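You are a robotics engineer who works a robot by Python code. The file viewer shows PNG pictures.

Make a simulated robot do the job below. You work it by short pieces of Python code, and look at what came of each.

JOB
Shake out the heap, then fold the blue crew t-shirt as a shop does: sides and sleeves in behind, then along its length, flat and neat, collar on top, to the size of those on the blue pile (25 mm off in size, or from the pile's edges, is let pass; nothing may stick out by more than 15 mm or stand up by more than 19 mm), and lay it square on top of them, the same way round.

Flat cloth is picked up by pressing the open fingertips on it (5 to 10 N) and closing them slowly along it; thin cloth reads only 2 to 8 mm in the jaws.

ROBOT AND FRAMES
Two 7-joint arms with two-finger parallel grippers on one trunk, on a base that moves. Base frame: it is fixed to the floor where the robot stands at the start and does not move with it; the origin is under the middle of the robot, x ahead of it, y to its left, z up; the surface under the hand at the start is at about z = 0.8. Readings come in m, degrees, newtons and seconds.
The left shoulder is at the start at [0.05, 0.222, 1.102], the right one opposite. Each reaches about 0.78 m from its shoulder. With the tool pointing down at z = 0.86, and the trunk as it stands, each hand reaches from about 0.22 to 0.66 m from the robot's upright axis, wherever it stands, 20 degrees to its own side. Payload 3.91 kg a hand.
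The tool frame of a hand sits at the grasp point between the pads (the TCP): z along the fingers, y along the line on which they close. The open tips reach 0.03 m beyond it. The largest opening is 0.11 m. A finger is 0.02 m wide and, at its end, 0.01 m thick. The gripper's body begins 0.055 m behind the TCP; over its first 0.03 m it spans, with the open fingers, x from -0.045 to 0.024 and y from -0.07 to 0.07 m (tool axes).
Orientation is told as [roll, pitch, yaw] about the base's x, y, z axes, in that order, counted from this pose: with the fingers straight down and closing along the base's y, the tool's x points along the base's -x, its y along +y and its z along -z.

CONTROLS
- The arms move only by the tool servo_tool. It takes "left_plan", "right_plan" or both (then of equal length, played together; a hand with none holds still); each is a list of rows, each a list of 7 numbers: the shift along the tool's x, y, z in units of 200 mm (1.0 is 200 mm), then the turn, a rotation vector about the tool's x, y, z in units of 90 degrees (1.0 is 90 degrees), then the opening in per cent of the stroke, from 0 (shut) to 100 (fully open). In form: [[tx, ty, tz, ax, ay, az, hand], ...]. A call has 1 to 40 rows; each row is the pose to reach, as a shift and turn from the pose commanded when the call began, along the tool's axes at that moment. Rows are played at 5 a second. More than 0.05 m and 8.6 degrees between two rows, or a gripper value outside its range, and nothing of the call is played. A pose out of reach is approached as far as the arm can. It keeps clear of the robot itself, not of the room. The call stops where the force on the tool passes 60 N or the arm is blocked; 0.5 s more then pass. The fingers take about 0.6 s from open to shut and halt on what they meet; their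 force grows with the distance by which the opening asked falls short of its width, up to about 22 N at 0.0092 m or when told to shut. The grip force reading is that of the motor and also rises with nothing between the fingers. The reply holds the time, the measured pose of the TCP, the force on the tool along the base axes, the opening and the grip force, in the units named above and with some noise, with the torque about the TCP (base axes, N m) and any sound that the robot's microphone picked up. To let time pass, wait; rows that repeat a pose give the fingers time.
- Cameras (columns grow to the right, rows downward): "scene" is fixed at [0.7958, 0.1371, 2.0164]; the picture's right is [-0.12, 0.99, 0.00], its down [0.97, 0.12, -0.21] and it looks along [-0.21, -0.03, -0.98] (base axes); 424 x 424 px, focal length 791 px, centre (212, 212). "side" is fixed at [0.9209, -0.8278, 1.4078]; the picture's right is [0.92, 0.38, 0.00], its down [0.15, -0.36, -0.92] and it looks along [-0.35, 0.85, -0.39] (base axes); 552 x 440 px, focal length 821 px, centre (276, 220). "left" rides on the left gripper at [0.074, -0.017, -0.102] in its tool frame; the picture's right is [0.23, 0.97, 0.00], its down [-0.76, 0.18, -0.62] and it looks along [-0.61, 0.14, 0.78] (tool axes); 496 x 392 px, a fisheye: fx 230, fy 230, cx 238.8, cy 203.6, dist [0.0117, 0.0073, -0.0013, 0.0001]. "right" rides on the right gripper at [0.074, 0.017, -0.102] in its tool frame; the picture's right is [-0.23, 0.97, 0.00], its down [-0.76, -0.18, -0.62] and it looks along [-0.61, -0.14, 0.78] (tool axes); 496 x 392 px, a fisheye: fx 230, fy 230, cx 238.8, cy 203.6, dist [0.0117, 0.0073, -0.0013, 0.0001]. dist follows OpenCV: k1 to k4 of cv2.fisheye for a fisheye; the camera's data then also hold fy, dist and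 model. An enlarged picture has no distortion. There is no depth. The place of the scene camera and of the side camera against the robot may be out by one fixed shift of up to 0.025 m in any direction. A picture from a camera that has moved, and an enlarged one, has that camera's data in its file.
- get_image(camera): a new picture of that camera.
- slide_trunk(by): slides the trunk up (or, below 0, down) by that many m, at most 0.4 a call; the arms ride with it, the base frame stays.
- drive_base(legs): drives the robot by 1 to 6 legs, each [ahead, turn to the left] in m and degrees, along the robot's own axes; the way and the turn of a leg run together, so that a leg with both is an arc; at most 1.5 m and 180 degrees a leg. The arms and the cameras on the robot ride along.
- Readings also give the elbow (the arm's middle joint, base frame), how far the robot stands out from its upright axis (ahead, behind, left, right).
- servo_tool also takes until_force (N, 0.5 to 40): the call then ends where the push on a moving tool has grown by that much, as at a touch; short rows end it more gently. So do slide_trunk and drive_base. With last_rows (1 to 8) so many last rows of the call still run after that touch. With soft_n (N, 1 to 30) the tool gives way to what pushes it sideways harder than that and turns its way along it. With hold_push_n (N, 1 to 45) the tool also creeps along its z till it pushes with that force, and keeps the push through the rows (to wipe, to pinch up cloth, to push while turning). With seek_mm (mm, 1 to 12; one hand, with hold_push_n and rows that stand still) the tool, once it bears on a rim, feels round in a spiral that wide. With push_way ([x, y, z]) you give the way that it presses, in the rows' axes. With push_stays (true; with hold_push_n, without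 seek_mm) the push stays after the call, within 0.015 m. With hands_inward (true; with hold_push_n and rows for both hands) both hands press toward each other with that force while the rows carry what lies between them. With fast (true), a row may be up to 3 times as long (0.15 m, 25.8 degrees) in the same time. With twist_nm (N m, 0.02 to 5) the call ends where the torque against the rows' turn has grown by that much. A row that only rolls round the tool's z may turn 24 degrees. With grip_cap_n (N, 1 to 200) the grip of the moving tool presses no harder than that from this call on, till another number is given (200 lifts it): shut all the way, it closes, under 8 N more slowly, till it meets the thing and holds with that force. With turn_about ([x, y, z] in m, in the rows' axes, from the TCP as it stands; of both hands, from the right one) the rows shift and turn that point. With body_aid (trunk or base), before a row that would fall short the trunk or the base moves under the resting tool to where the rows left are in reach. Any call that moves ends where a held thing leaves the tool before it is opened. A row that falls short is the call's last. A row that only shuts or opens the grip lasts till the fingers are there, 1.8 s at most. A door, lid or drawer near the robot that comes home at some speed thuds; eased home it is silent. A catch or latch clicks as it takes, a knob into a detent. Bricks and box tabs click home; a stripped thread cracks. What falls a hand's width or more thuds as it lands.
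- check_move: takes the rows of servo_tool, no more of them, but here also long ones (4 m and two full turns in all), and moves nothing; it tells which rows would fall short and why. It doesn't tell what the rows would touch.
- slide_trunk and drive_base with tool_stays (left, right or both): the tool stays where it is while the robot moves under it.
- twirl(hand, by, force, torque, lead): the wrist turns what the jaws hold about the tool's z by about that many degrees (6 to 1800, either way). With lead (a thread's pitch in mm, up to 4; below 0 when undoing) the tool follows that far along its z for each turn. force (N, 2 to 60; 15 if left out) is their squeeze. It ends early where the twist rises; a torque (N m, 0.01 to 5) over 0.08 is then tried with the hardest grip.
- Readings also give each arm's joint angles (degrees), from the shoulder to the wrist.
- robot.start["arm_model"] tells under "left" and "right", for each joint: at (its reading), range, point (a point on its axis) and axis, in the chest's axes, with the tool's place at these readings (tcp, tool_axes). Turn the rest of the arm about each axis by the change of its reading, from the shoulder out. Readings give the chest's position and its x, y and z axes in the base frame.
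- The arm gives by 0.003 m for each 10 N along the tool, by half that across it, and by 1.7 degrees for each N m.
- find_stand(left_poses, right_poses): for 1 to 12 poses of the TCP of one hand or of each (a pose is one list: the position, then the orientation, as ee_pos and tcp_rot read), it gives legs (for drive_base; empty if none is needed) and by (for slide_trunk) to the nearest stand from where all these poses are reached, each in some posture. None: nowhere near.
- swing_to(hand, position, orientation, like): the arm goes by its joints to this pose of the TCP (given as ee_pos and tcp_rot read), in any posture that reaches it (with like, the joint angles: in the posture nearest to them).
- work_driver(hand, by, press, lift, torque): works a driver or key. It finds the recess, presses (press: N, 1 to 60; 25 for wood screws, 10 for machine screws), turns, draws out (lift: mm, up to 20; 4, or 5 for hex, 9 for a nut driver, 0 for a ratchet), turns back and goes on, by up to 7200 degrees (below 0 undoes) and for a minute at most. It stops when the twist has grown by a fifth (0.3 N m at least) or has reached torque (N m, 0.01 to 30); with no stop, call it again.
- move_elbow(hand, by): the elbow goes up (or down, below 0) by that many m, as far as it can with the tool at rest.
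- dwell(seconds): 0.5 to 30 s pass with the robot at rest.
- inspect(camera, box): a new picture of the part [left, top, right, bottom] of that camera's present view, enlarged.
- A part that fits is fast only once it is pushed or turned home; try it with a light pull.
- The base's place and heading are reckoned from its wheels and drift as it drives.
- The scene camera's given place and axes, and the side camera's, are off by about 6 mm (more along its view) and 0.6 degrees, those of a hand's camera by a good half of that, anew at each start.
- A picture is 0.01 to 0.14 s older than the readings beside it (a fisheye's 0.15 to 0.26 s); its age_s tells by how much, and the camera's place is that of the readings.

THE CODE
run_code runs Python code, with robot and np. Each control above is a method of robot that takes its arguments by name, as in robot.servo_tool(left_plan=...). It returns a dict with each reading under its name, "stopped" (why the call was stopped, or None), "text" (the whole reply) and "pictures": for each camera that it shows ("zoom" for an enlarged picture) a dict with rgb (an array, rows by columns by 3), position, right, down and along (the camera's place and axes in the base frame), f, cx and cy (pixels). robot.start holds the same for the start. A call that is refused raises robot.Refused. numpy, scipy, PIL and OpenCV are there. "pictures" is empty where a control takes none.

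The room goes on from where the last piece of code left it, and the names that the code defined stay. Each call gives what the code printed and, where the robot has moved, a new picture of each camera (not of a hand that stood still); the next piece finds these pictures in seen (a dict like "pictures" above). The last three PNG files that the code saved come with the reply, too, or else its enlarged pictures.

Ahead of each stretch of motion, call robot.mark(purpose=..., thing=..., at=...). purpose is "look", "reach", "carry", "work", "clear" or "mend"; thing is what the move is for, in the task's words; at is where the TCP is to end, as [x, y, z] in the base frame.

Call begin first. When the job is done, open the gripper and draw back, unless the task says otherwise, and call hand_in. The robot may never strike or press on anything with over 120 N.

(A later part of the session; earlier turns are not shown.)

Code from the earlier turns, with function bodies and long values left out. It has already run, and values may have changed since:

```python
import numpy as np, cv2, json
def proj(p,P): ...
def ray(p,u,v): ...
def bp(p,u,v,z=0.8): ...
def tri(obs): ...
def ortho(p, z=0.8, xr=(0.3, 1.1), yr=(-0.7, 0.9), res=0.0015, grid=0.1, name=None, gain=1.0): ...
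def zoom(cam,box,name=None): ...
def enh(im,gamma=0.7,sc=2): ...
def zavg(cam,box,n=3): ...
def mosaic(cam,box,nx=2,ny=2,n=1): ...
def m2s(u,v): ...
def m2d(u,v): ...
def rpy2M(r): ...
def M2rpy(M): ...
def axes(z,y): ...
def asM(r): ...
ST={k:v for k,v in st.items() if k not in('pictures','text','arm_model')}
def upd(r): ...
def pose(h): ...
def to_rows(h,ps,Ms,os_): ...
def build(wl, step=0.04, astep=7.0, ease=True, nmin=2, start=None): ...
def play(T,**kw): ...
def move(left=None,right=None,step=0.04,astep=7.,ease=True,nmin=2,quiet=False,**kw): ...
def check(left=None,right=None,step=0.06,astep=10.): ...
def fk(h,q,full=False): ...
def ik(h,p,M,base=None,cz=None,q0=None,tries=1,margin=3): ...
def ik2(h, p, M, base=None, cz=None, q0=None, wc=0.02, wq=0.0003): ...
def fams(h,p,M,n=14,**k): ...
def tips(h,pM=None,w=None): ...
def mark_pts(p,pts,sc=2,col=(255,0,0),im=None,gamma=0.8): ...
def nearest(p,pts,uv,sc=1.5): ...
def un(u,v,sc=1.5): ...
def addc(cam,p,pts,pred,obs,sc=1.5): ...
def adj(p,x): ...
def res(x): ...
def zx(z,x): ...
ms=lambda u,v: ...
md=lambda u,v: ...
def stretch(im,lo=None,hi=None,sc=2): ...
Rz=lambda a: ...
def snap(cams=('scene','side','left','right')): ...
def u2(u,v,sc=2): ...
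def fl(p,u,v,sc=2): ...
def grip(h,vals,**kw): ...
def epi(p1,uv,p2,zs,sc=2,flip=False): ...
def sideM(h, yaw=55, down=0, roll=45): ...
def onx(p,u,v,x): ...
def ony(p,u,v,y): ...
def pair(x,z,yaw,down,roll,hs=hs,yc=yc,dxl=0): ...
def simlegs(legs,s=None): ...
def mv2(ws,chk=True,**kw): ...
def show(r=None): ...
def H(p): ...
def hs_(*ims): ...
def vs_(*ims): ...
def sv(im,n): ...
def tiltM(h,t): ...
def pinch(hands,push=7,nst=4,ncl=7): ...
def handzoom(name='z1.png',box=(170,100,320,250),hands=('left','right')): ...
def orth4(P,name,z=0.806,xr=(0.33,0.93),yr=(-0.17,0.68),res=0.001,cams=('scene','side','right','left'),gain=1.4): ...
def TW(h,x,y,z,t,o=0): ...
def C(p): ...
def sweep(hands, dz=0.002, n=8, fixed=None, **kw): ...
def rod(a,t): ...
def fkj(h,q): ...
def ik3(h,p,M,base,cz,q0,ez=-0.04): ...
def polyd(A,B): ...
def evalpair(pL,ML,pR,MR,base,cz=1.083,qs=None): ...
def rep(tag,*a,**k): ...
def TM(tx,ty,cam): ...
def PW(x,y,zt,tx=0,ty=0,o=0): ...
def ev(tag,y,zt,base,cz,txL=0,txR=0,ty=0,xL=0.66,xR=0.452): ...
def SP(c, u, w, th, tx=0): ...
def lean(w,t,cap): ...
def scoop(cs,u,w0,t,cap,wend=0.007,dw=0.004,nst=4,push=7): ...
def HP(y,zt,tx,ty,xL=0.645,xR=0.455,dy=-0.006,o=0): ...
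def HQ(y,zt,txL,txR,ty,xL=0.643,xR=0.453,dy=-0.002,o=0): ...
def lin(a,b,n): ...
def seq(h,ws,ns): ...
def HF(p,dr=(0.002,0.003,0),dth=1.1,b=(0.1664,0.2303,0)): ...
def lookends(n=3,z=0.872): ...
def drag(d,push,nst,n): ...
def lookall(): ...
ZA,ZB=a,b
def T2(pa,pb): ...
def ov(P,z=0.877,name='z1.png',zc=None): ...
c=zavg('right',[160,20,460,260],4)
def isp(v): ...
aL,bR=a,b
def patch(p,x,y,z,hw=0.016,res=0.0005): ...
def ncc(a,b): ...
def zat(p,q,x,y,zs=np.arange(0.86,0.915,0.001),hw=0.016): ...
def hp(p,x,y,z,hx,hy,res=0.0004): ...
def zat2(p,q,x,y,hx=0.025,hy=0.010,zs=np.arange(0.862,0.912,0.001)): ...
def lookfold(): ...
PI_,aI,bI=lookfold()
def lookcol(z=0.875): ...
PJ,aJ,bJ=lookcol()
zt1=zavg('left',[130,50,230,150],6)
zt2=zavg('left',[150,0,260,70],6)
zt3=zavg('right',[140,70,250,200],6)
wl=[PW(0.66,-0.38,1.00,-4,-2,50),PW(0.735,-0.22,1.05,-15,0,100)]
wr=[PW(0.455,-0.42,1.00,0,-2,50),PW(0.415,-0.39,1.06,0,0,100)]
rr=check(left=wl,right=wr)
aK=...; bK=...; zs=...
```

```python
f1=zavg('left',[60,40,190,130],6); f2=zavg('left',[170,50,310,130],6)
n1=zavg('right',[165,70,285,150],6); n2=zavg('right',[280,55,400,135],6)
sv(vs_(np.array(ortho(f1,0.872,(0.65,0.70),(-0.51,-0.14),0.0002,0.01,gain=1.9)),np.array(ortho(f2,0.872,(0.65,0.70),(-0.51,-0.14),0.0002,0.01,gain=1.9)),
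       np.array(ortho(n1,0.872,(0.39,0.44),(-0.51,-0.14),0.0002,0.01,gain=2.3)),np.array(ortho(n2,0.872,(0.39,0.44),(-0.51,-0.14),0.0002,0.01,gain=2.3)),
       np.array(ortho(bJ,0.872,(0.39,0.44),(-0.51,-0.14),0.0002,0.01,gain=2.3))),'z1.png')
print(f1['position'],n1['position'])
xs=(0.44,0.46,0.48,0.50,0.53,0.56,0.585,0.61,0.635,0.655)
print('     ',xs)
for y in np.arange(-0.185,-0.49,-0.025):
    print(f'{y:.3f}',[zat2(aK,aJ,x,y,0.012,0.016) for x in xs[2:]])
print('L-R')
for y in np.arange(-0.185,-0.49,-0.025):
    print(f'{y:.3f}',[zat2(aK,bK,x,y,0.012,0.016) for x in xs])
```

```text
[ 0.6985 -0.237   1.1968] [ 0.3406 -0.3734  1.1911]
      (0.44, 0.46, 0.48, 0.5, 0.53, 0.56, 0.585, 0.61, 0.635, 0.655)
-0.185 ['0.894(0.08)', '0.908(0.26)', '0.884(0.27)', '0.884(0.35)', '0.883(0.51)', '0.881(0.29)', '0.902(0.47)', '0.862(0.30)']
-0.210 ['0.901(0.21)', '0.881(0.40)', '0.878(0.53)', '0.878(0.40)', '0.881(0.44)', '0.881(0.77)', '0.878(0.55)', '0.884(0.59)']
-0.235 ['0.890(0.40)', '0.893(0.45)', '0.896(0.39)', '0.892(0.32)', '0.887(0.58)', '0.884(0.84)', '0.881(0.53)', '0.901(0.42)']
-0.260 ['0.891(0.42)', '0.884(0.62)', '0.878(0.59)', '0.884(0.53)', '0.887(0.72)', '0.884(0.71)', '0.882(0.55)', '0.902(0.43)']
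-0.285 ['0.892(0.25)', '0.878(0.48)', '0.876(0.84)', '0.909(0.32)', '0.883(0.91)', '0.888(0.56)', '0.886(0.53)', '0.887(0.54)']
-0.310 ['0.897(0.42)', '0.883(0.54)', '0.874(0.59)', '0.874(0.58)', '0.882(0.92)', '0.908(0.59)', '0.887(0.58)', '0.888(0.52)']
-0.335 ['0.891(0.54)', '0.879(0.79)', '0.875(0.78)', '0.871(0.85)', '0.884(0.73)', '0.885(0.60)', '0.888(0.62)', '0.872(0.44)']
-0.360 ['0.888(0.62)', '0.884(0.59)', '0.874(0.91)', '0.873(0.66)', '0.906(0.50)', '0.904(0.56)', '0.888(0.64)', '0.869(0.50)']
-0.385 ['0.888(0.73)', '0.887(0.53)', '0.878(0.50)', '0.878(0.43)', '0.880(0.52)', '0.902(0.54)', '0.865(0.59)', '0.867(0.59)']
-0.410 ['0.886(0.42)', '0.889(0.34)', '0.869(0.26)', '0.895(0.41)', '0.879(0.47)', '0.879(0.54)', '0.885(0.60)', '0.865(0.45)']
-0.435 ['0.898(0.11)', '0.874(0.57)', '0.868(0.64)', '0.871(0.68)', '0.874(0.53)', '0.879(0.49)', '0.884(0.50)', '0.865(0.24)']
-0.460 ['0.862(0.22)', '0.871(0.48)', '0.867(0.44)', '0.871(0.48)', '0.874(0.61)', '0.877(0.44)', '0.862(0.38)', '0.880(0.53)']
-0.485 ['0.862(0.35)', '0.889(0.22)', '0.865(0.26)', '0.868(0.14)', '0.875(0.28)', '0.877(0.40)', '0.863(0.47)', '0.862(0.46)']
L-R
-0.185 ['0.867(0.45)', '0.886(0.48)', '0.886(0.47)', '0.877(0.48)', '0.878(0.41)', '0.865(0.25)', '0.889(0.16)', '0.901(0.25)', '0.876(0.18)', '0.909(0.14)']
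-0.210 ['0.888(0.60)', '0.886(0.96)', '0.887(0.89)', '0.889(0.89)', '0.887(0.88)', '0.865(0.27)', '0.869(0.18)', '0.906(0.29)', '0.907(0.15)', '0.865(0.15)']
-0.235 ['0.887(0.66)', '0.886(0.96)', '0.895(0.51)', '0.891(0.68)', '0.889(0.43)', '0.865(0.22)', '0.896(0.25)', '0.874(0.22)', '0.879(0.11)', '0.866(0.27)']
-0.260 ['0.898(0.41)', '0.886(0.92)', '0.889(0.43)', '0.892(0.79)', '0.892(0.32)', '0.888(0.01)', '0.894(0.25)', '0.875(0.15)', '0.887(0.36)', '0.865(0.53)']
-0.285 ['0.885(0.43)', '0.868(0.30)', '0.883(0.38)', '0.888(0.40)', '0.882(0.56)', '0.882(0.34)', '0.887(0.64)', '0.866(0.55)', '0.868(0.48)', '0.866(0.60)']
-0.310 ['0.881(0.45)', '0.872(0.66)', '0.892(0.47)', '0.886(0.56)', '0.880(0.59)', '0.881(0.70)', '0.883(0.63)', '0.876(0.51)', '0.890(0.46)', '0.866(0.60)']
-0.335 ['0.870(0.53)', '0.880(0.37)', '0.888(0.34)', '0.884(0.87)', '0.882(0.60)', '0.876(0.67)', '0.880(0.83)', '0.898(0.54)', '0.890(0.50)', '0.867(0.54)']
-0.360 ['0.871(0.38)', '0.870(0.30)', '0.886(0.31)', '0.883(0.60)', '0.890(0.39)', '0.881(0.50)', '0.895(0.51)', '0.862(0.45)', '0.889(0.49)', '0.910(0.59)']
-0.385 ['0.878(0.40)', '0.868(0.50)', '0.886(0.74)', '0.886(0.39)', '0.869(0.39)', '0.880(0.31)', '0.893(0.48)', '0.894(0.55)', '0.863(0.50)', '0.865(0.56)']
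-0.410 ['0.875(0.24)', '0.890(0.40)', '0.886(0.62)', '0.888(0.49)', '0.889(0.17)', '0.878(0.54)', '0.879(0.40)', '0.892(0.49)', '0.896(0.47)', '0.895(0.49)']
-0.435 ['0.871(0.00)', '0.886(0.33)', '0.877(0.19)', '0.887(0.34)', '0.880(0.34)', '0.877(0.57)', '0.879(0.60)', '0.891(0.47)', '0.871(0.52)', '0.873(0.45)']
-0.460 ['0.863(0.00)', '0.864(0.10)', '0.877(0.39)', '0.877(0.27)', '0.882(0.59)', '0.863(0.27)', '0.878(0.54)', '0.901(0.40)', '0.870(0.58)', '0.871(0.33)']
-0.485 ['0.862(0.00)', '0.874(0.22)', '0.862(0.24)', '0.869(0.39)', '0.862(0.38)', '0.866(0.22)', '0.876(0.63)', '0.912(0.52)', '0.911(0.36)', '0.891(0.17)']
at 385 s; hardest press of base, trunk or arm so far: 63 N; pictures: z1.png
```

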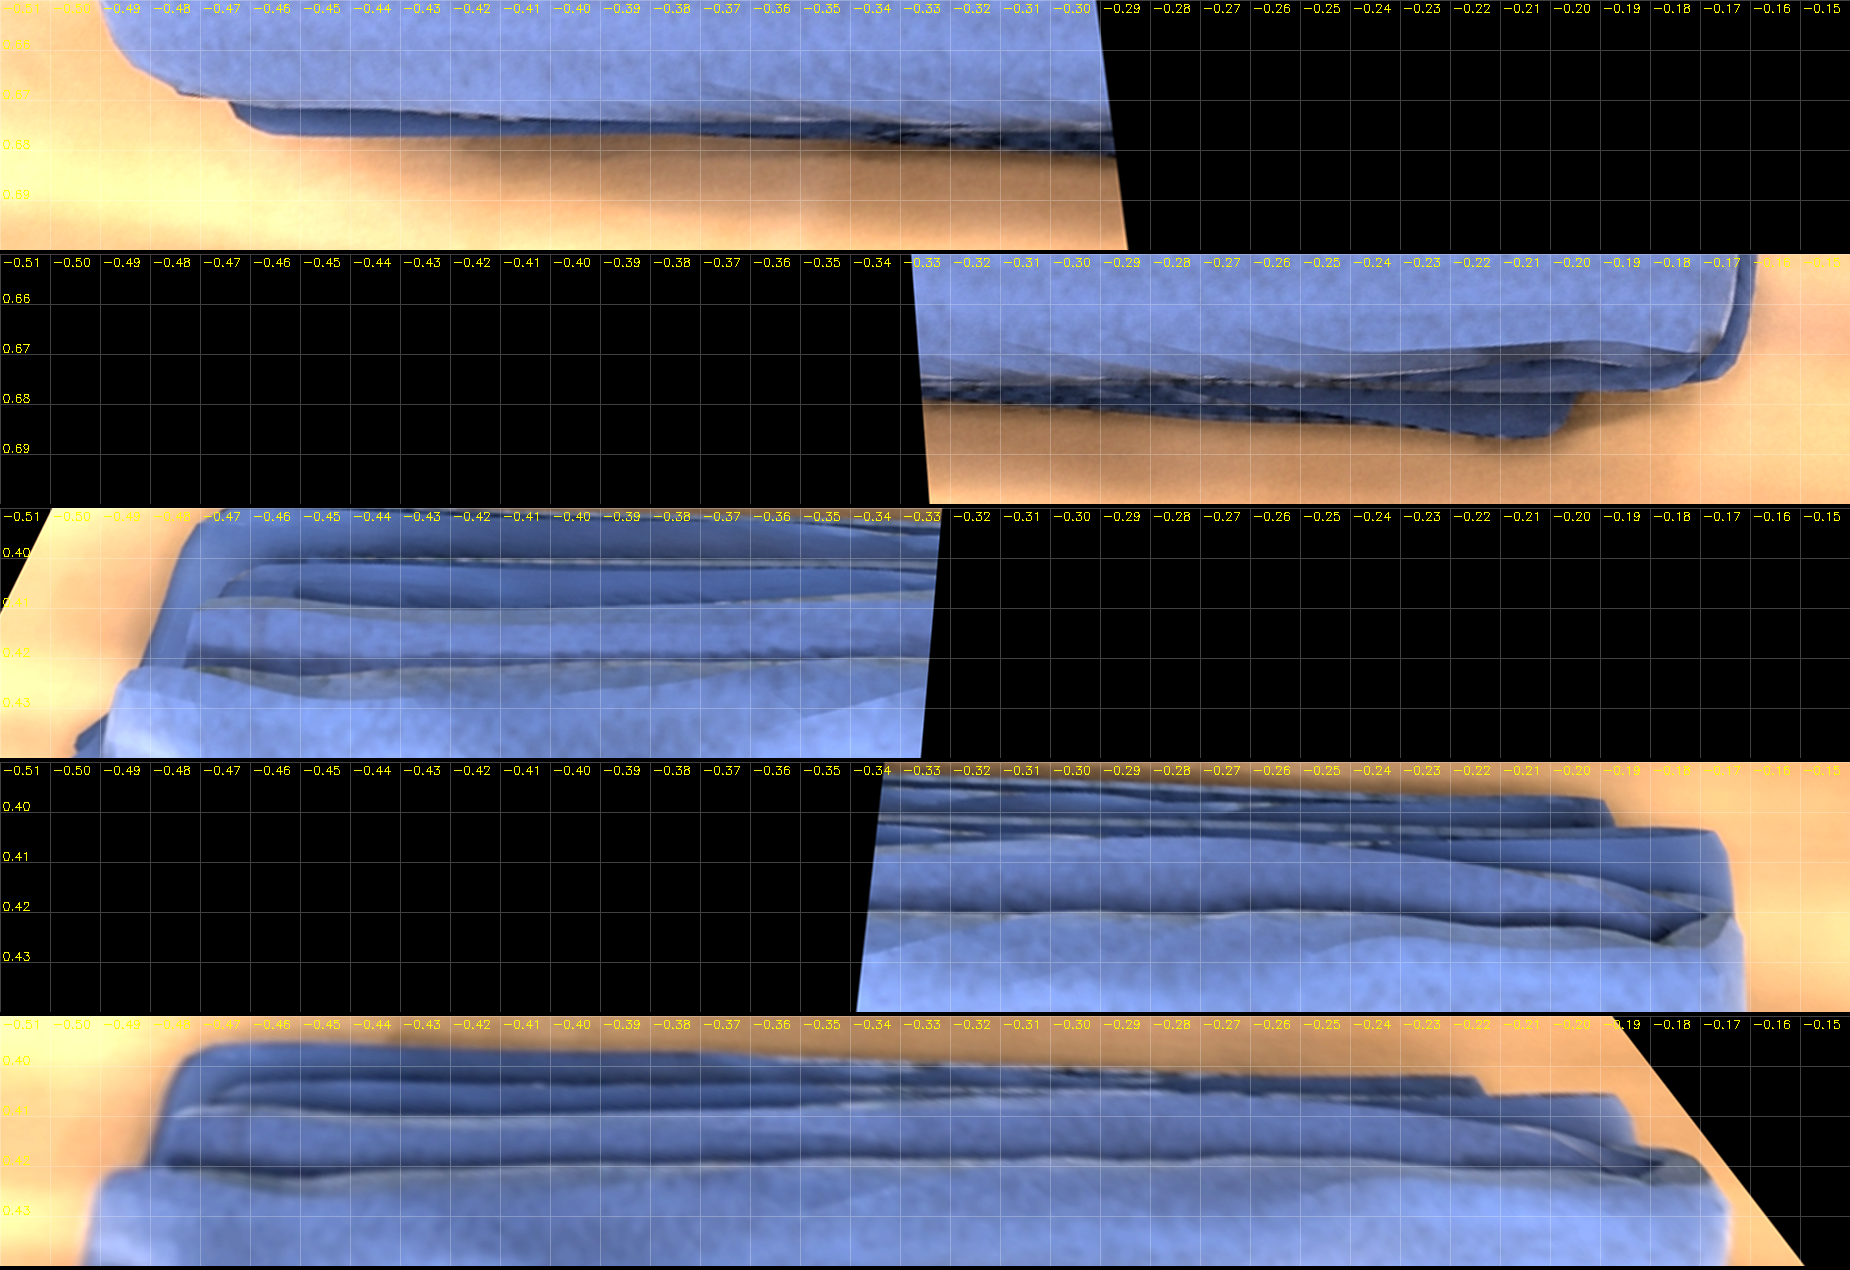

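```python
robot.mark(purpose="reach",thing="near edge of the blue crew t-shirt",at=[0.449,-0.335,0.906])
r=move(right=[PW(0.447,-0.338,0.93,0,0,100),PW(0.449,-0.335,0.876,0,0,100)],step=0.035,quiet=True); print(r['stopped'],ST['right_ft_force'])
robot.mark(purpose="work",thing="near edge of the blue crew t-shirt",at=[0.436,-0.335,0.898])
drag({'right':[-0.0135,0,0]},13,5,7)
nb=zavg('right',[40,20,460,260],4)
aM=zavg('left',[40,0,360,240],4)
sv(vs_(np.array(ortho(nb,0.872,(0.39,0.50),(-0.52,-0.14),0.0002,0.01,gain=2.3)),np.array(ortho(aM,0.875,(0.40,0.70),(-0.54,-0.14),0.0004,0.02,gain=1.6))),'z1.png')
```

```text
None [-0.7, 0.5, 0.8]
right joints allow a turn about the tool's z of: [150.0, -200.0]
left [0.7435, -0.2201, 1.0786] [-0.1, 15.1, -0.4] F [-0.2, 0.6, -0.2] w 0.1098 g 0.0 q [86, 66, -67, 78, 100, -113, 76] elbow [0.685, 0.031, 1.171]
right [0.4386, -0.3337, 0.8969] [0.2, -0.8, 0.1] F [7.7, 0.2, 12.2] w 0.1098 g 0.1 q [80, -1, -96, 85, 81, -83, 27] elbow [0.172, -0.448, 1.12]
t 390.3 base [0.1709, -0.0523, -59.6] chest [0.1703, -0.0516, 1.172]
right [ 0.4489 -0.2787  0.8672]
at 391 s; hardest press of base, trunk or arm so far: 63 N; pictures: scene, right, side, z1.png
```

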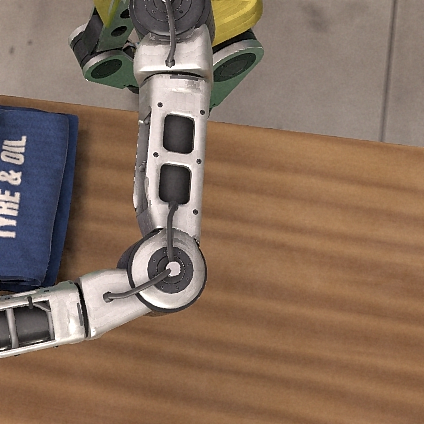

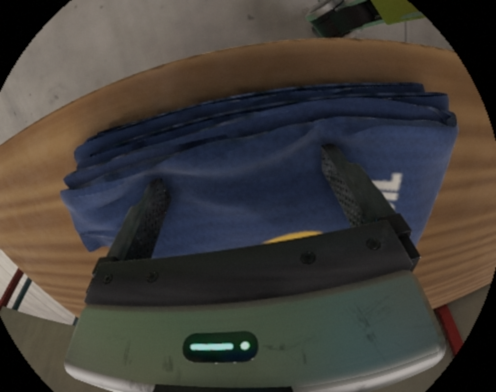

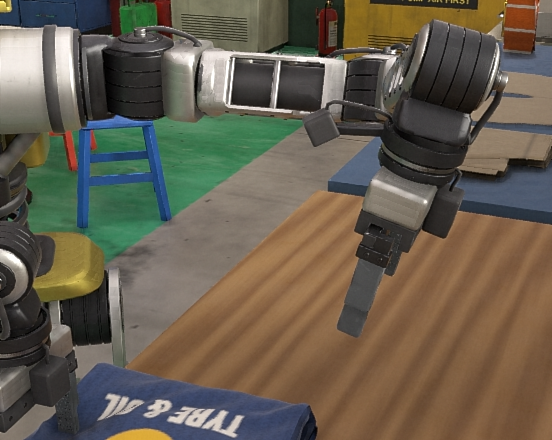

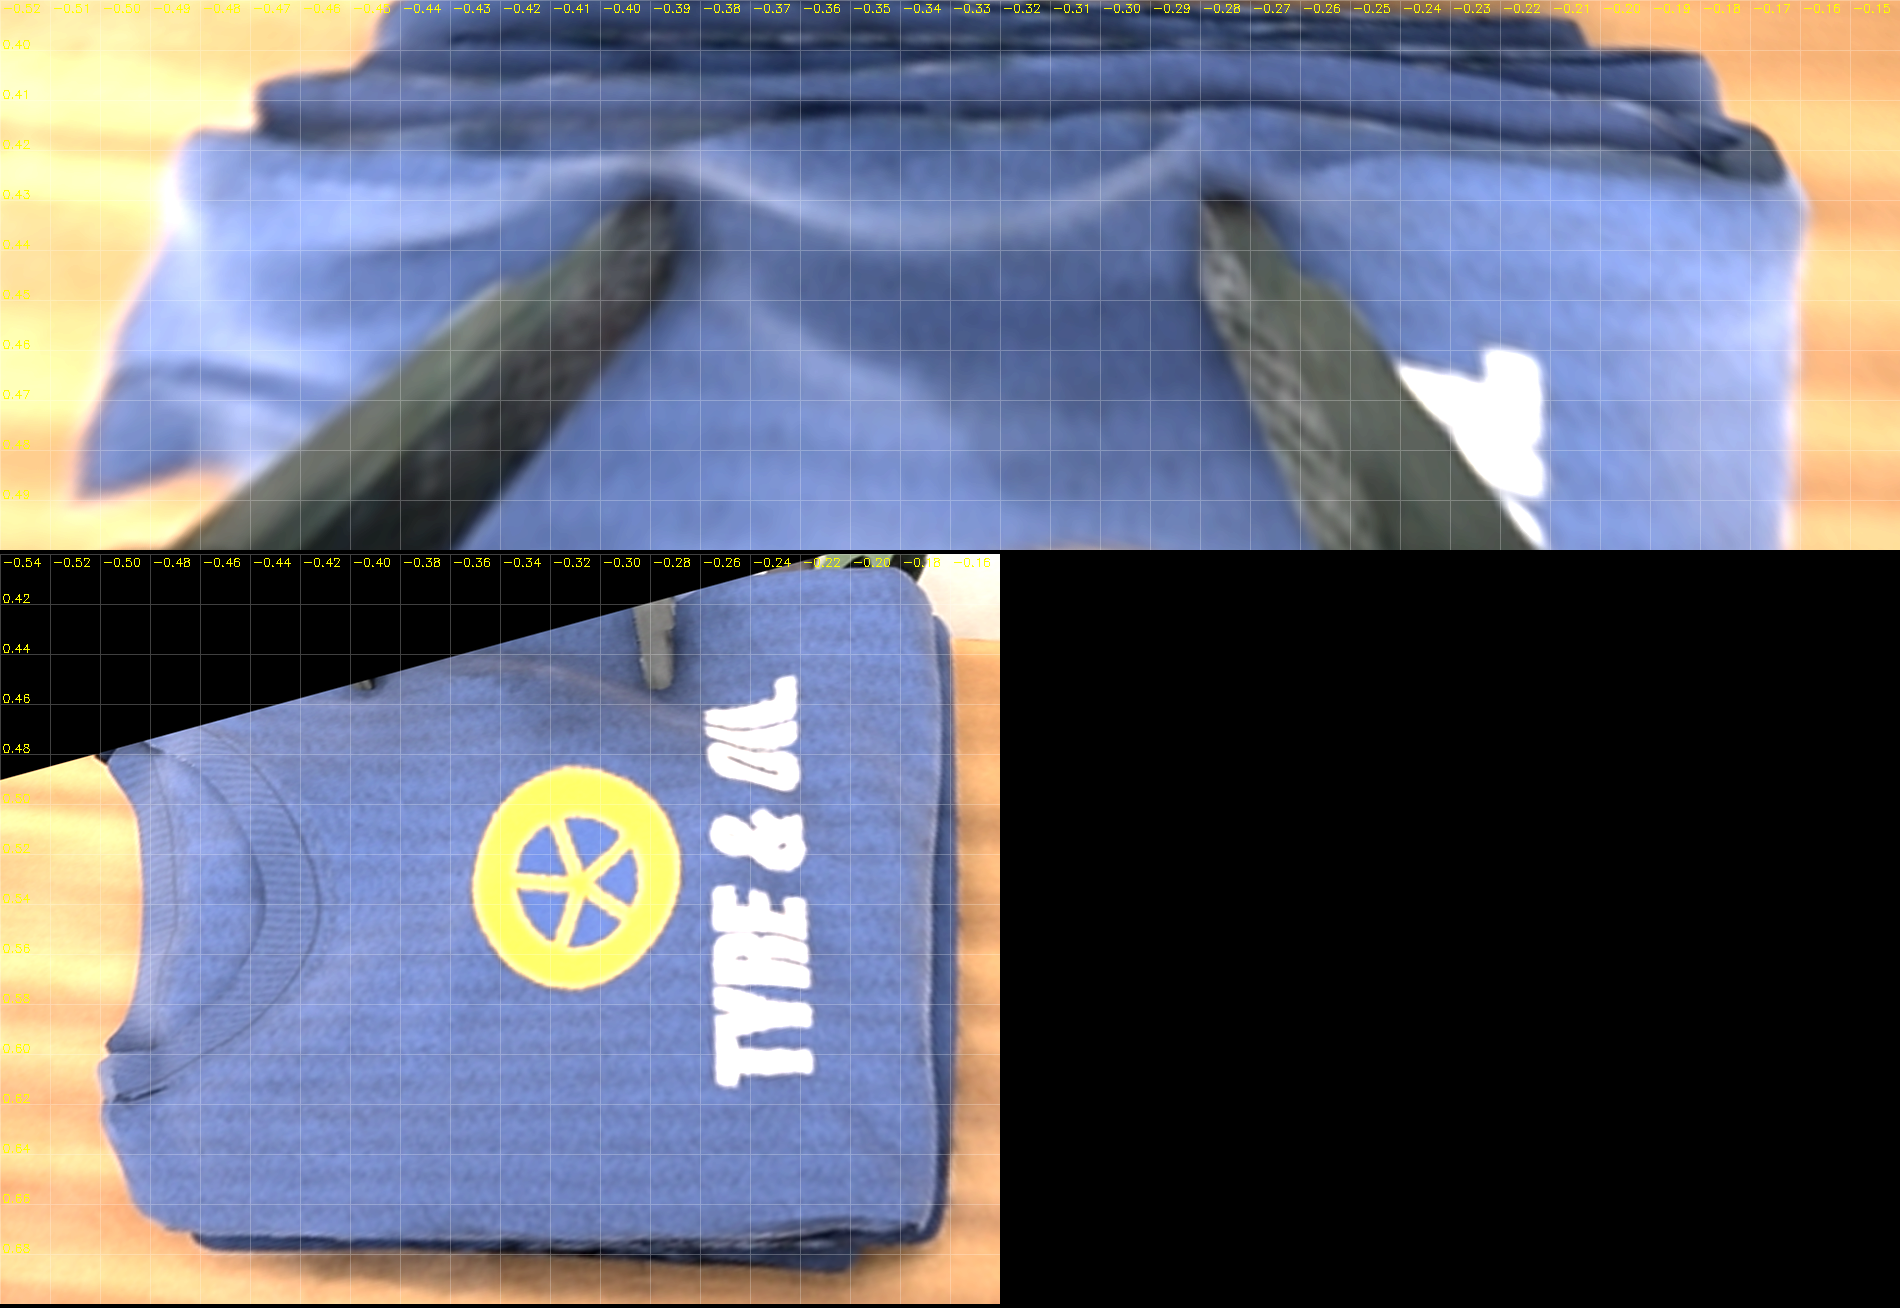

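```python
robot.mark(purpose="clear",thing="blue crew t-shirt",at=[0.415,-0.39,1.09])
pr,Mr=pose('right')
r=move(right=[(pr+[-0.001,0,0.03],Mr,100),PW(0.43,-0.35,0.97,0,0,100),PW(0.415,-0.39,1.06,0,0,100)],step=0.03)
aN=zavg('left',[40,0,360,240],6); bN=zavg('right',[150,60,420,300],6)
zs2=C(zavg('scene',[0,90,200,300],4))
xr,yr=(0.38,0.73),(-0.55,-0.12)
sv(hs_(np.array(ortho(aN,0.875,xr,yr,0.00055,0.02,gain=1.6)),np.array(ortho(bN,0.875,xr,yr,0.00055,0.02,gain=1.9))),'z1.png')
m1=zavg('right',[165,70,285,150],6); m2=zavg('right',[280,55,400,135],6)
def oo(p): return np.array(ortho(p,0.872,(0.39,0.44),(-0.51,-0.14),0.0002,0.01,gain=2.3))
sv(vs_(np.maximum(oo(n1),oo(n2)),np.maximum(oo(m1),oo(m2))),'z2.png')
sd2=zavg('side',[60,330,340,440],3)
sv(hs_(np.array(ortho(zs,0.866,(0.41,0.72),(-0.25,-0.11),0.0003,0.01,gain=1.7)),np.array(ortho(zs2,0.866,(0.41,0.72),(-0.25,-0.11),0.0003,0.01,gain=1.7)),enh(sd2['rgb']*1.3,0.8,1.8)),'z3.png')
```

```text
right joints allow a turn about the tool's z of: [150.0, -190.0]
left [0.7433, -0.2204, 1.0791] [-0.1, 15.1, -0.4] F [0.6, 1.4, -1.0] w 0.1098 g 0.1 q [86, 66, -67, 78, 100, -113, 76] elbow [0.685, 0.031, 1.172]
right [0.4137, -0.3907, 1.0844] [0.3, 0.7, 0.0] F [-0.7, 1.3, -0.8] w 0.1102 g 0.0 q [98, 6, -80, 84, 97, -102, 20] elbow [0.144, -0.468, 1.216]
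t 392.7 base [0.1709, -0.0523, -59.6] chest [0.1701, -0.0521, 1.1726]
at 393 s; hardest press of base, trunk or arm so far: 63 N; pictures: scene, right, side, z1.png, z2.png, z3.png
```

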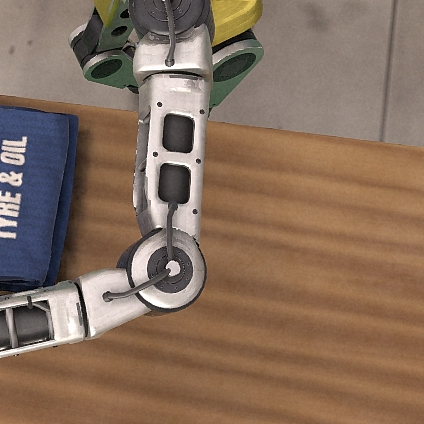

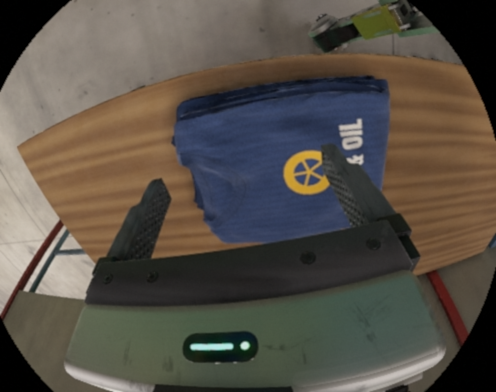

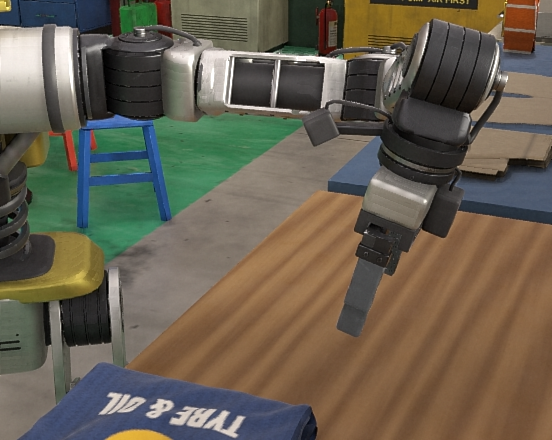

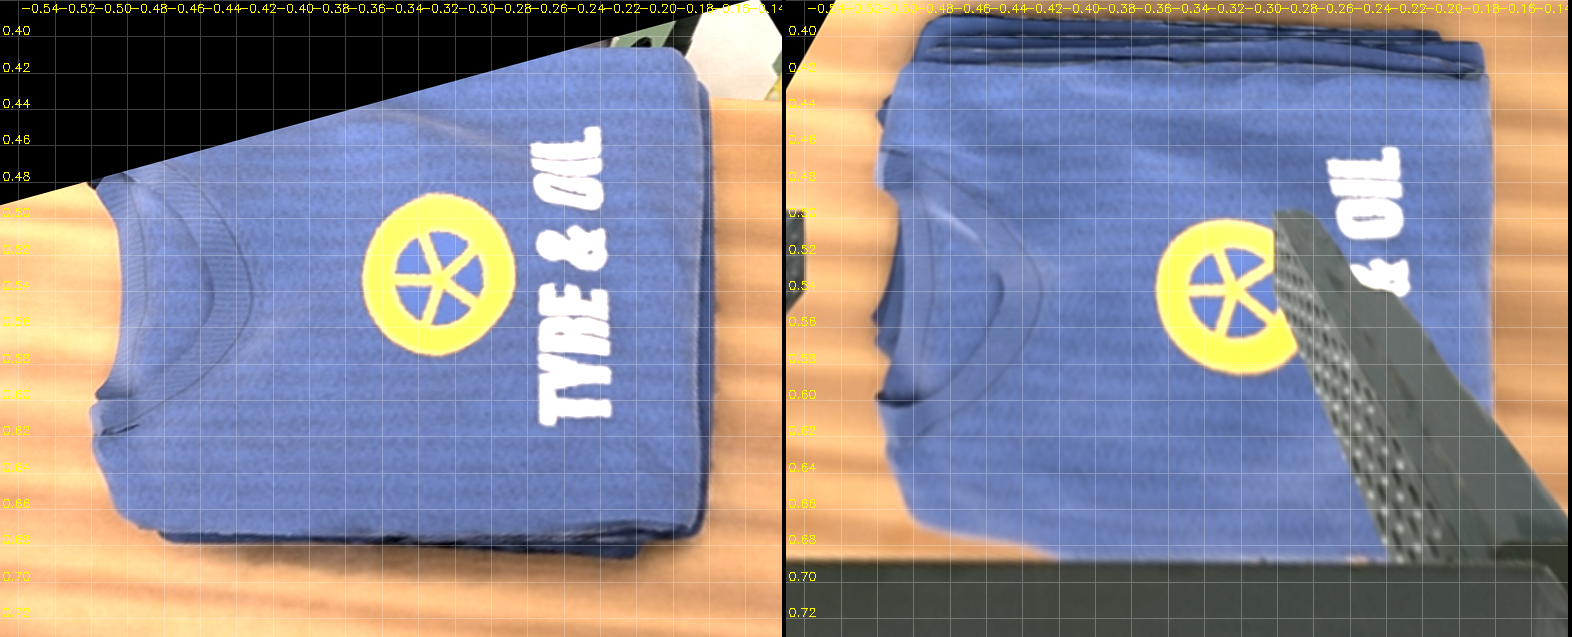

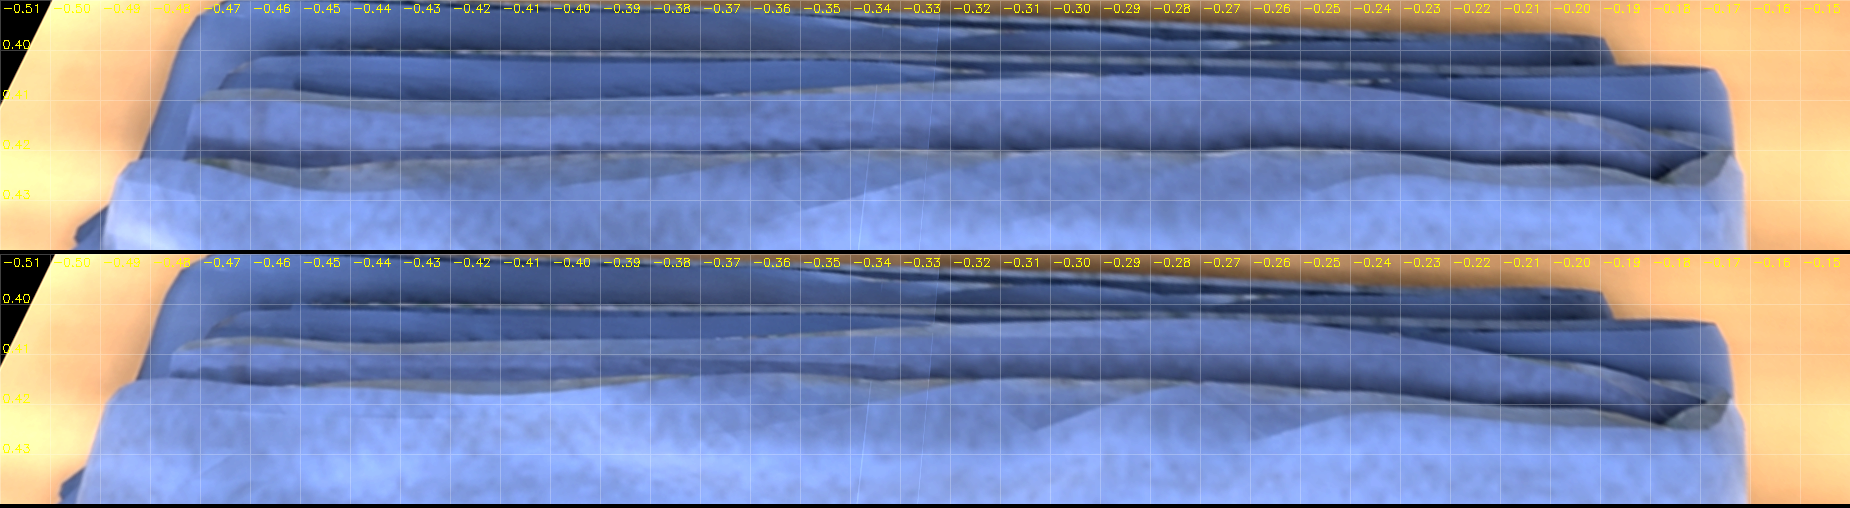

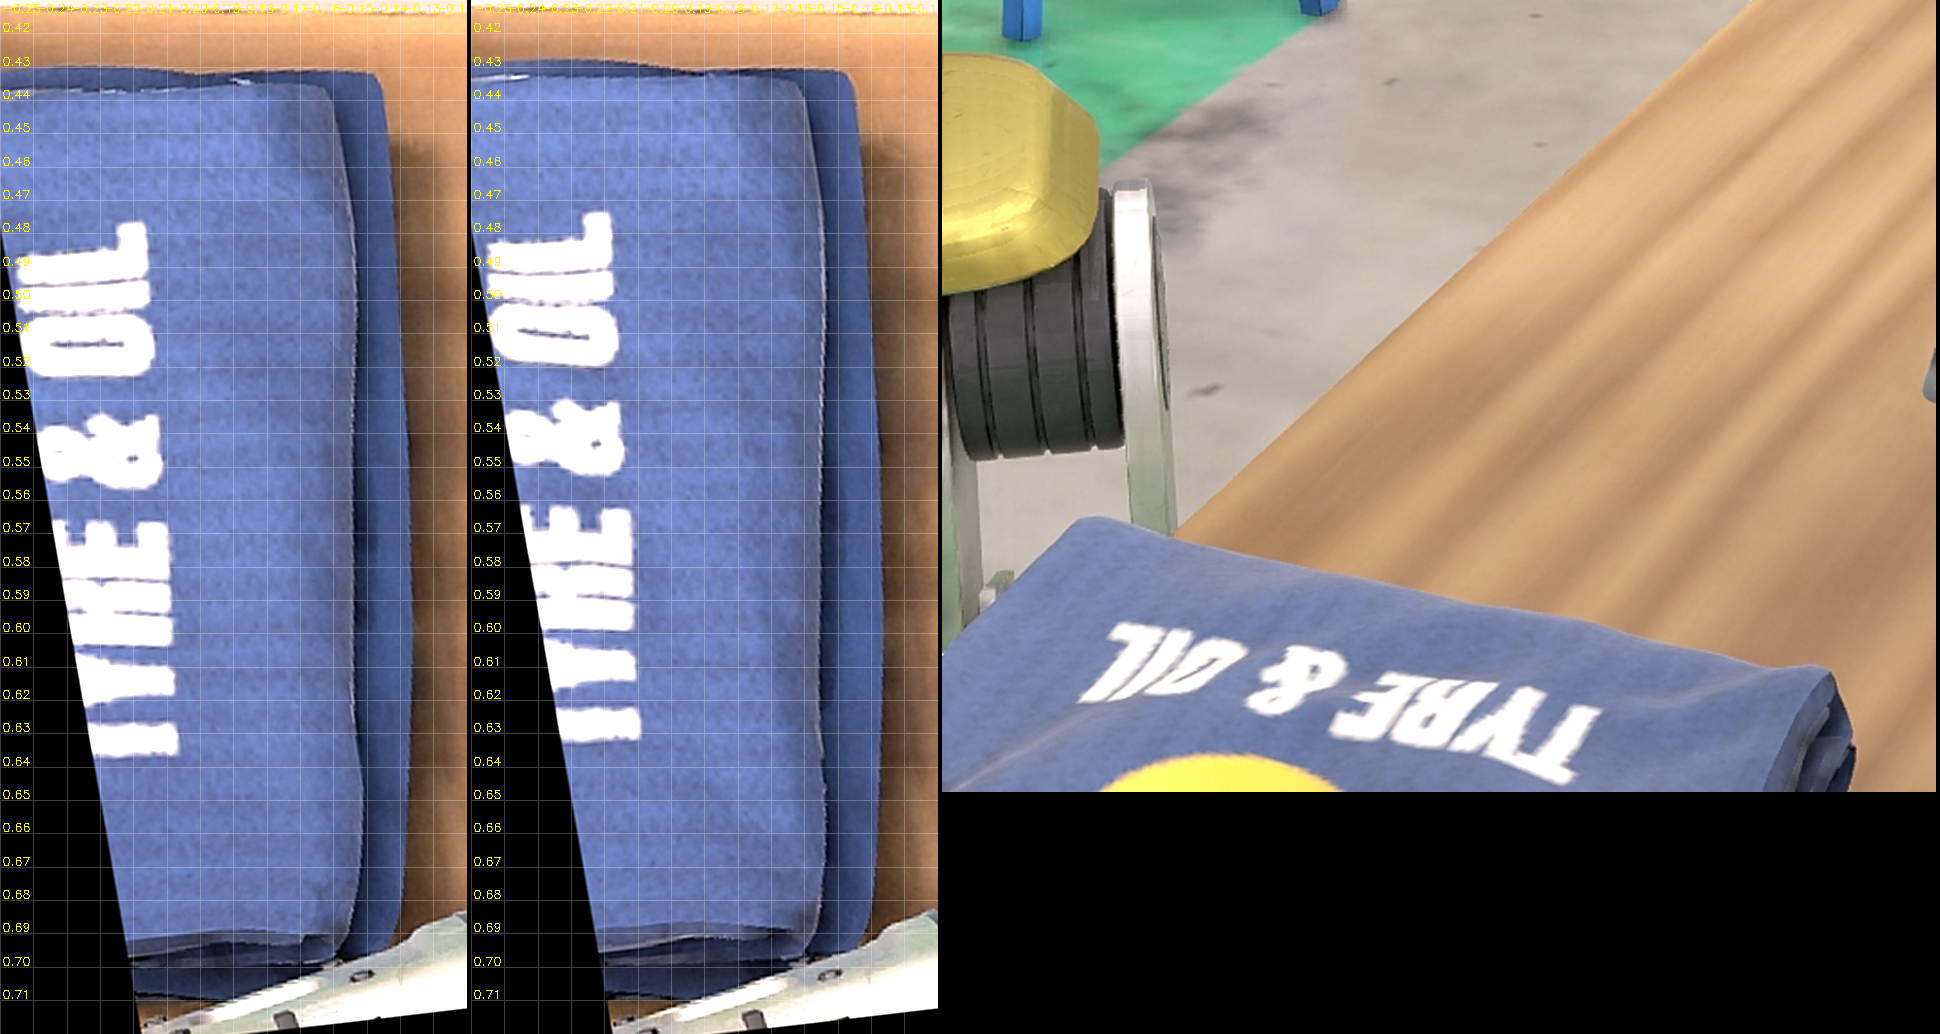

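```python
print('heights',[(x,y,zat2(aN,bN,x,y,0.012,0.016)) for x,y in[(0.46,-0.21),(0.48,-0.21),(0.46,-0.235),(0.46,-0.26),(0.50,-0.335),(0.53,-0.335),(0.585,-0.335)]])
zsO=dict(zs2); zsO['position']=(np.array(zs2['position'])-np.array([0.017,0.011,0])).tolist()
e1=zavg('left',[60,0,160,100],6)
sv(hs_(enh(e1['rgb']*1.4,0.8,1.6),enh(bN['rgb']*1.7,0.8,1.8)),'z1.png')
show()
```

```text
heights [(0.46, -0.21, '0.886(0.57)'), (0.48, -0.21, '0.895(0.61)'), (0.46, -0.235, '0.884(0.67)'), (0.46, -0.26, '0.883(0.82)'), (0.5, -0.335, '0.884(0.81)'), (0.53, -0.335, '0.881(0.76)'), (0.585, -0.335, '0.882(0.87)')]
left [0.7433, -0.2204, 1.0791] [-0.1, 15.1, -0.4] F [0.6, 1.4, -1.0] w 0.1098 g 0.1 q [86, 66, -67, 78, 100, -113, 76] elbow [0.685, 0.031, 1.172]
right [0.4137, -0.3907, 1.0844] [0.3, 0.7, 0.0] F [-0.7, 1.3, -0.8] w 0.1102 g 0.0 q [98, 6, -80, 84, 97, -102, 20] elbow [0.144, -0.468, 1.216]
t 392.7 base [0.1709, -0.0523, -59.6] chest [0.1701, -0.0521, 1.1726]
at 393 s; hardest press of base, trunk or arm so far: 63 N; pictures: z1.png
```

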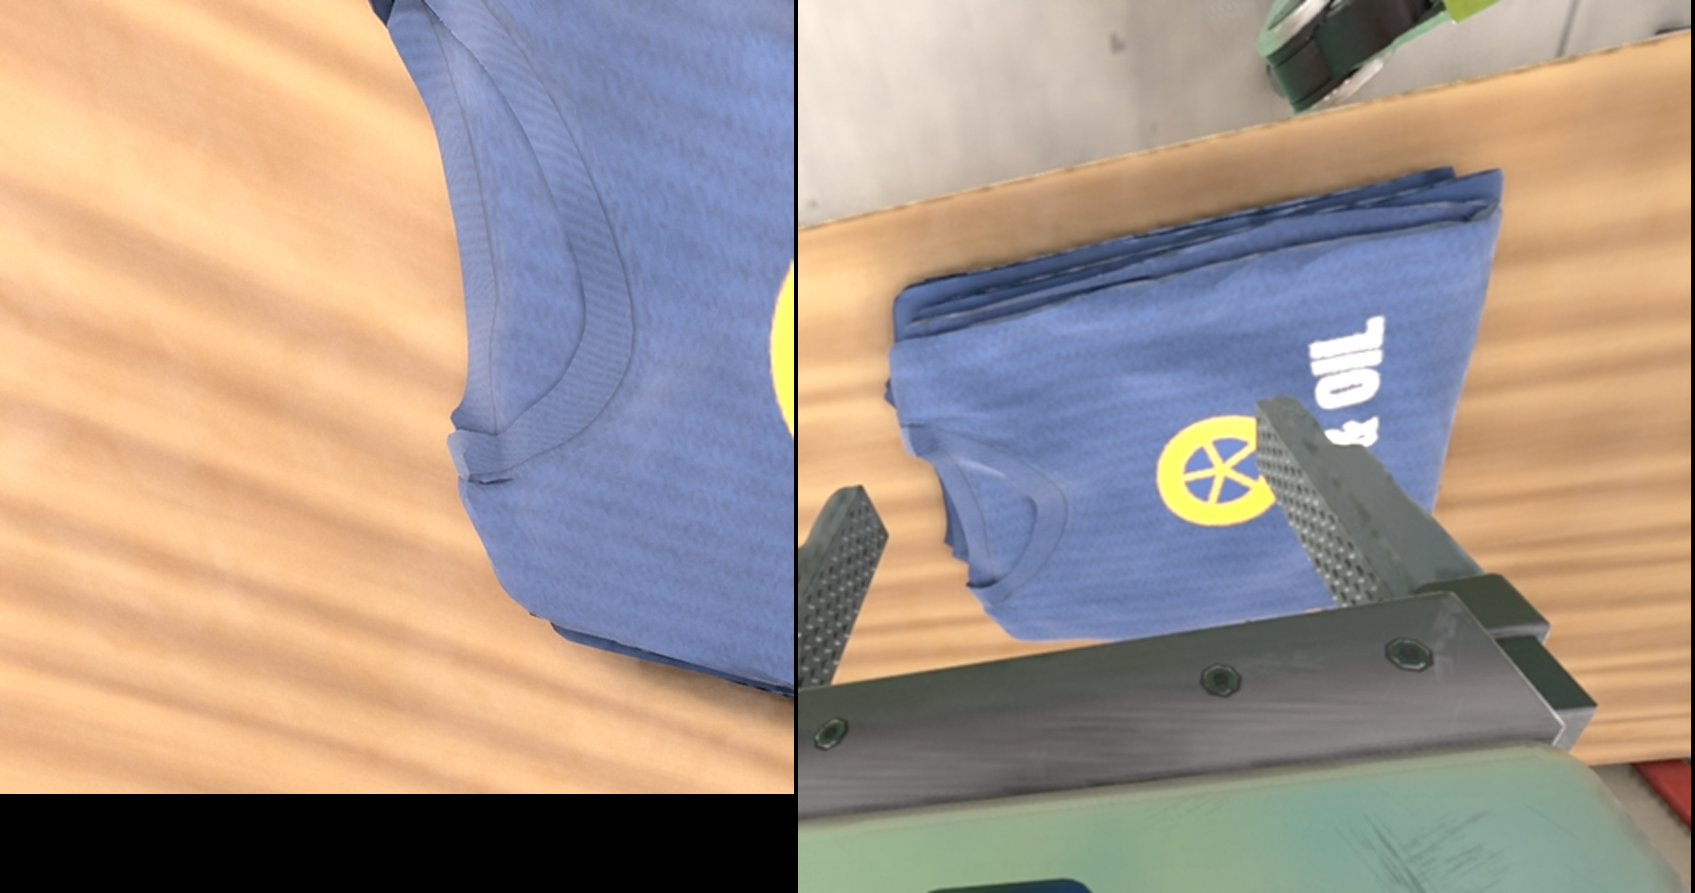

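Request:
hand_in()

```text
Handed in.
```

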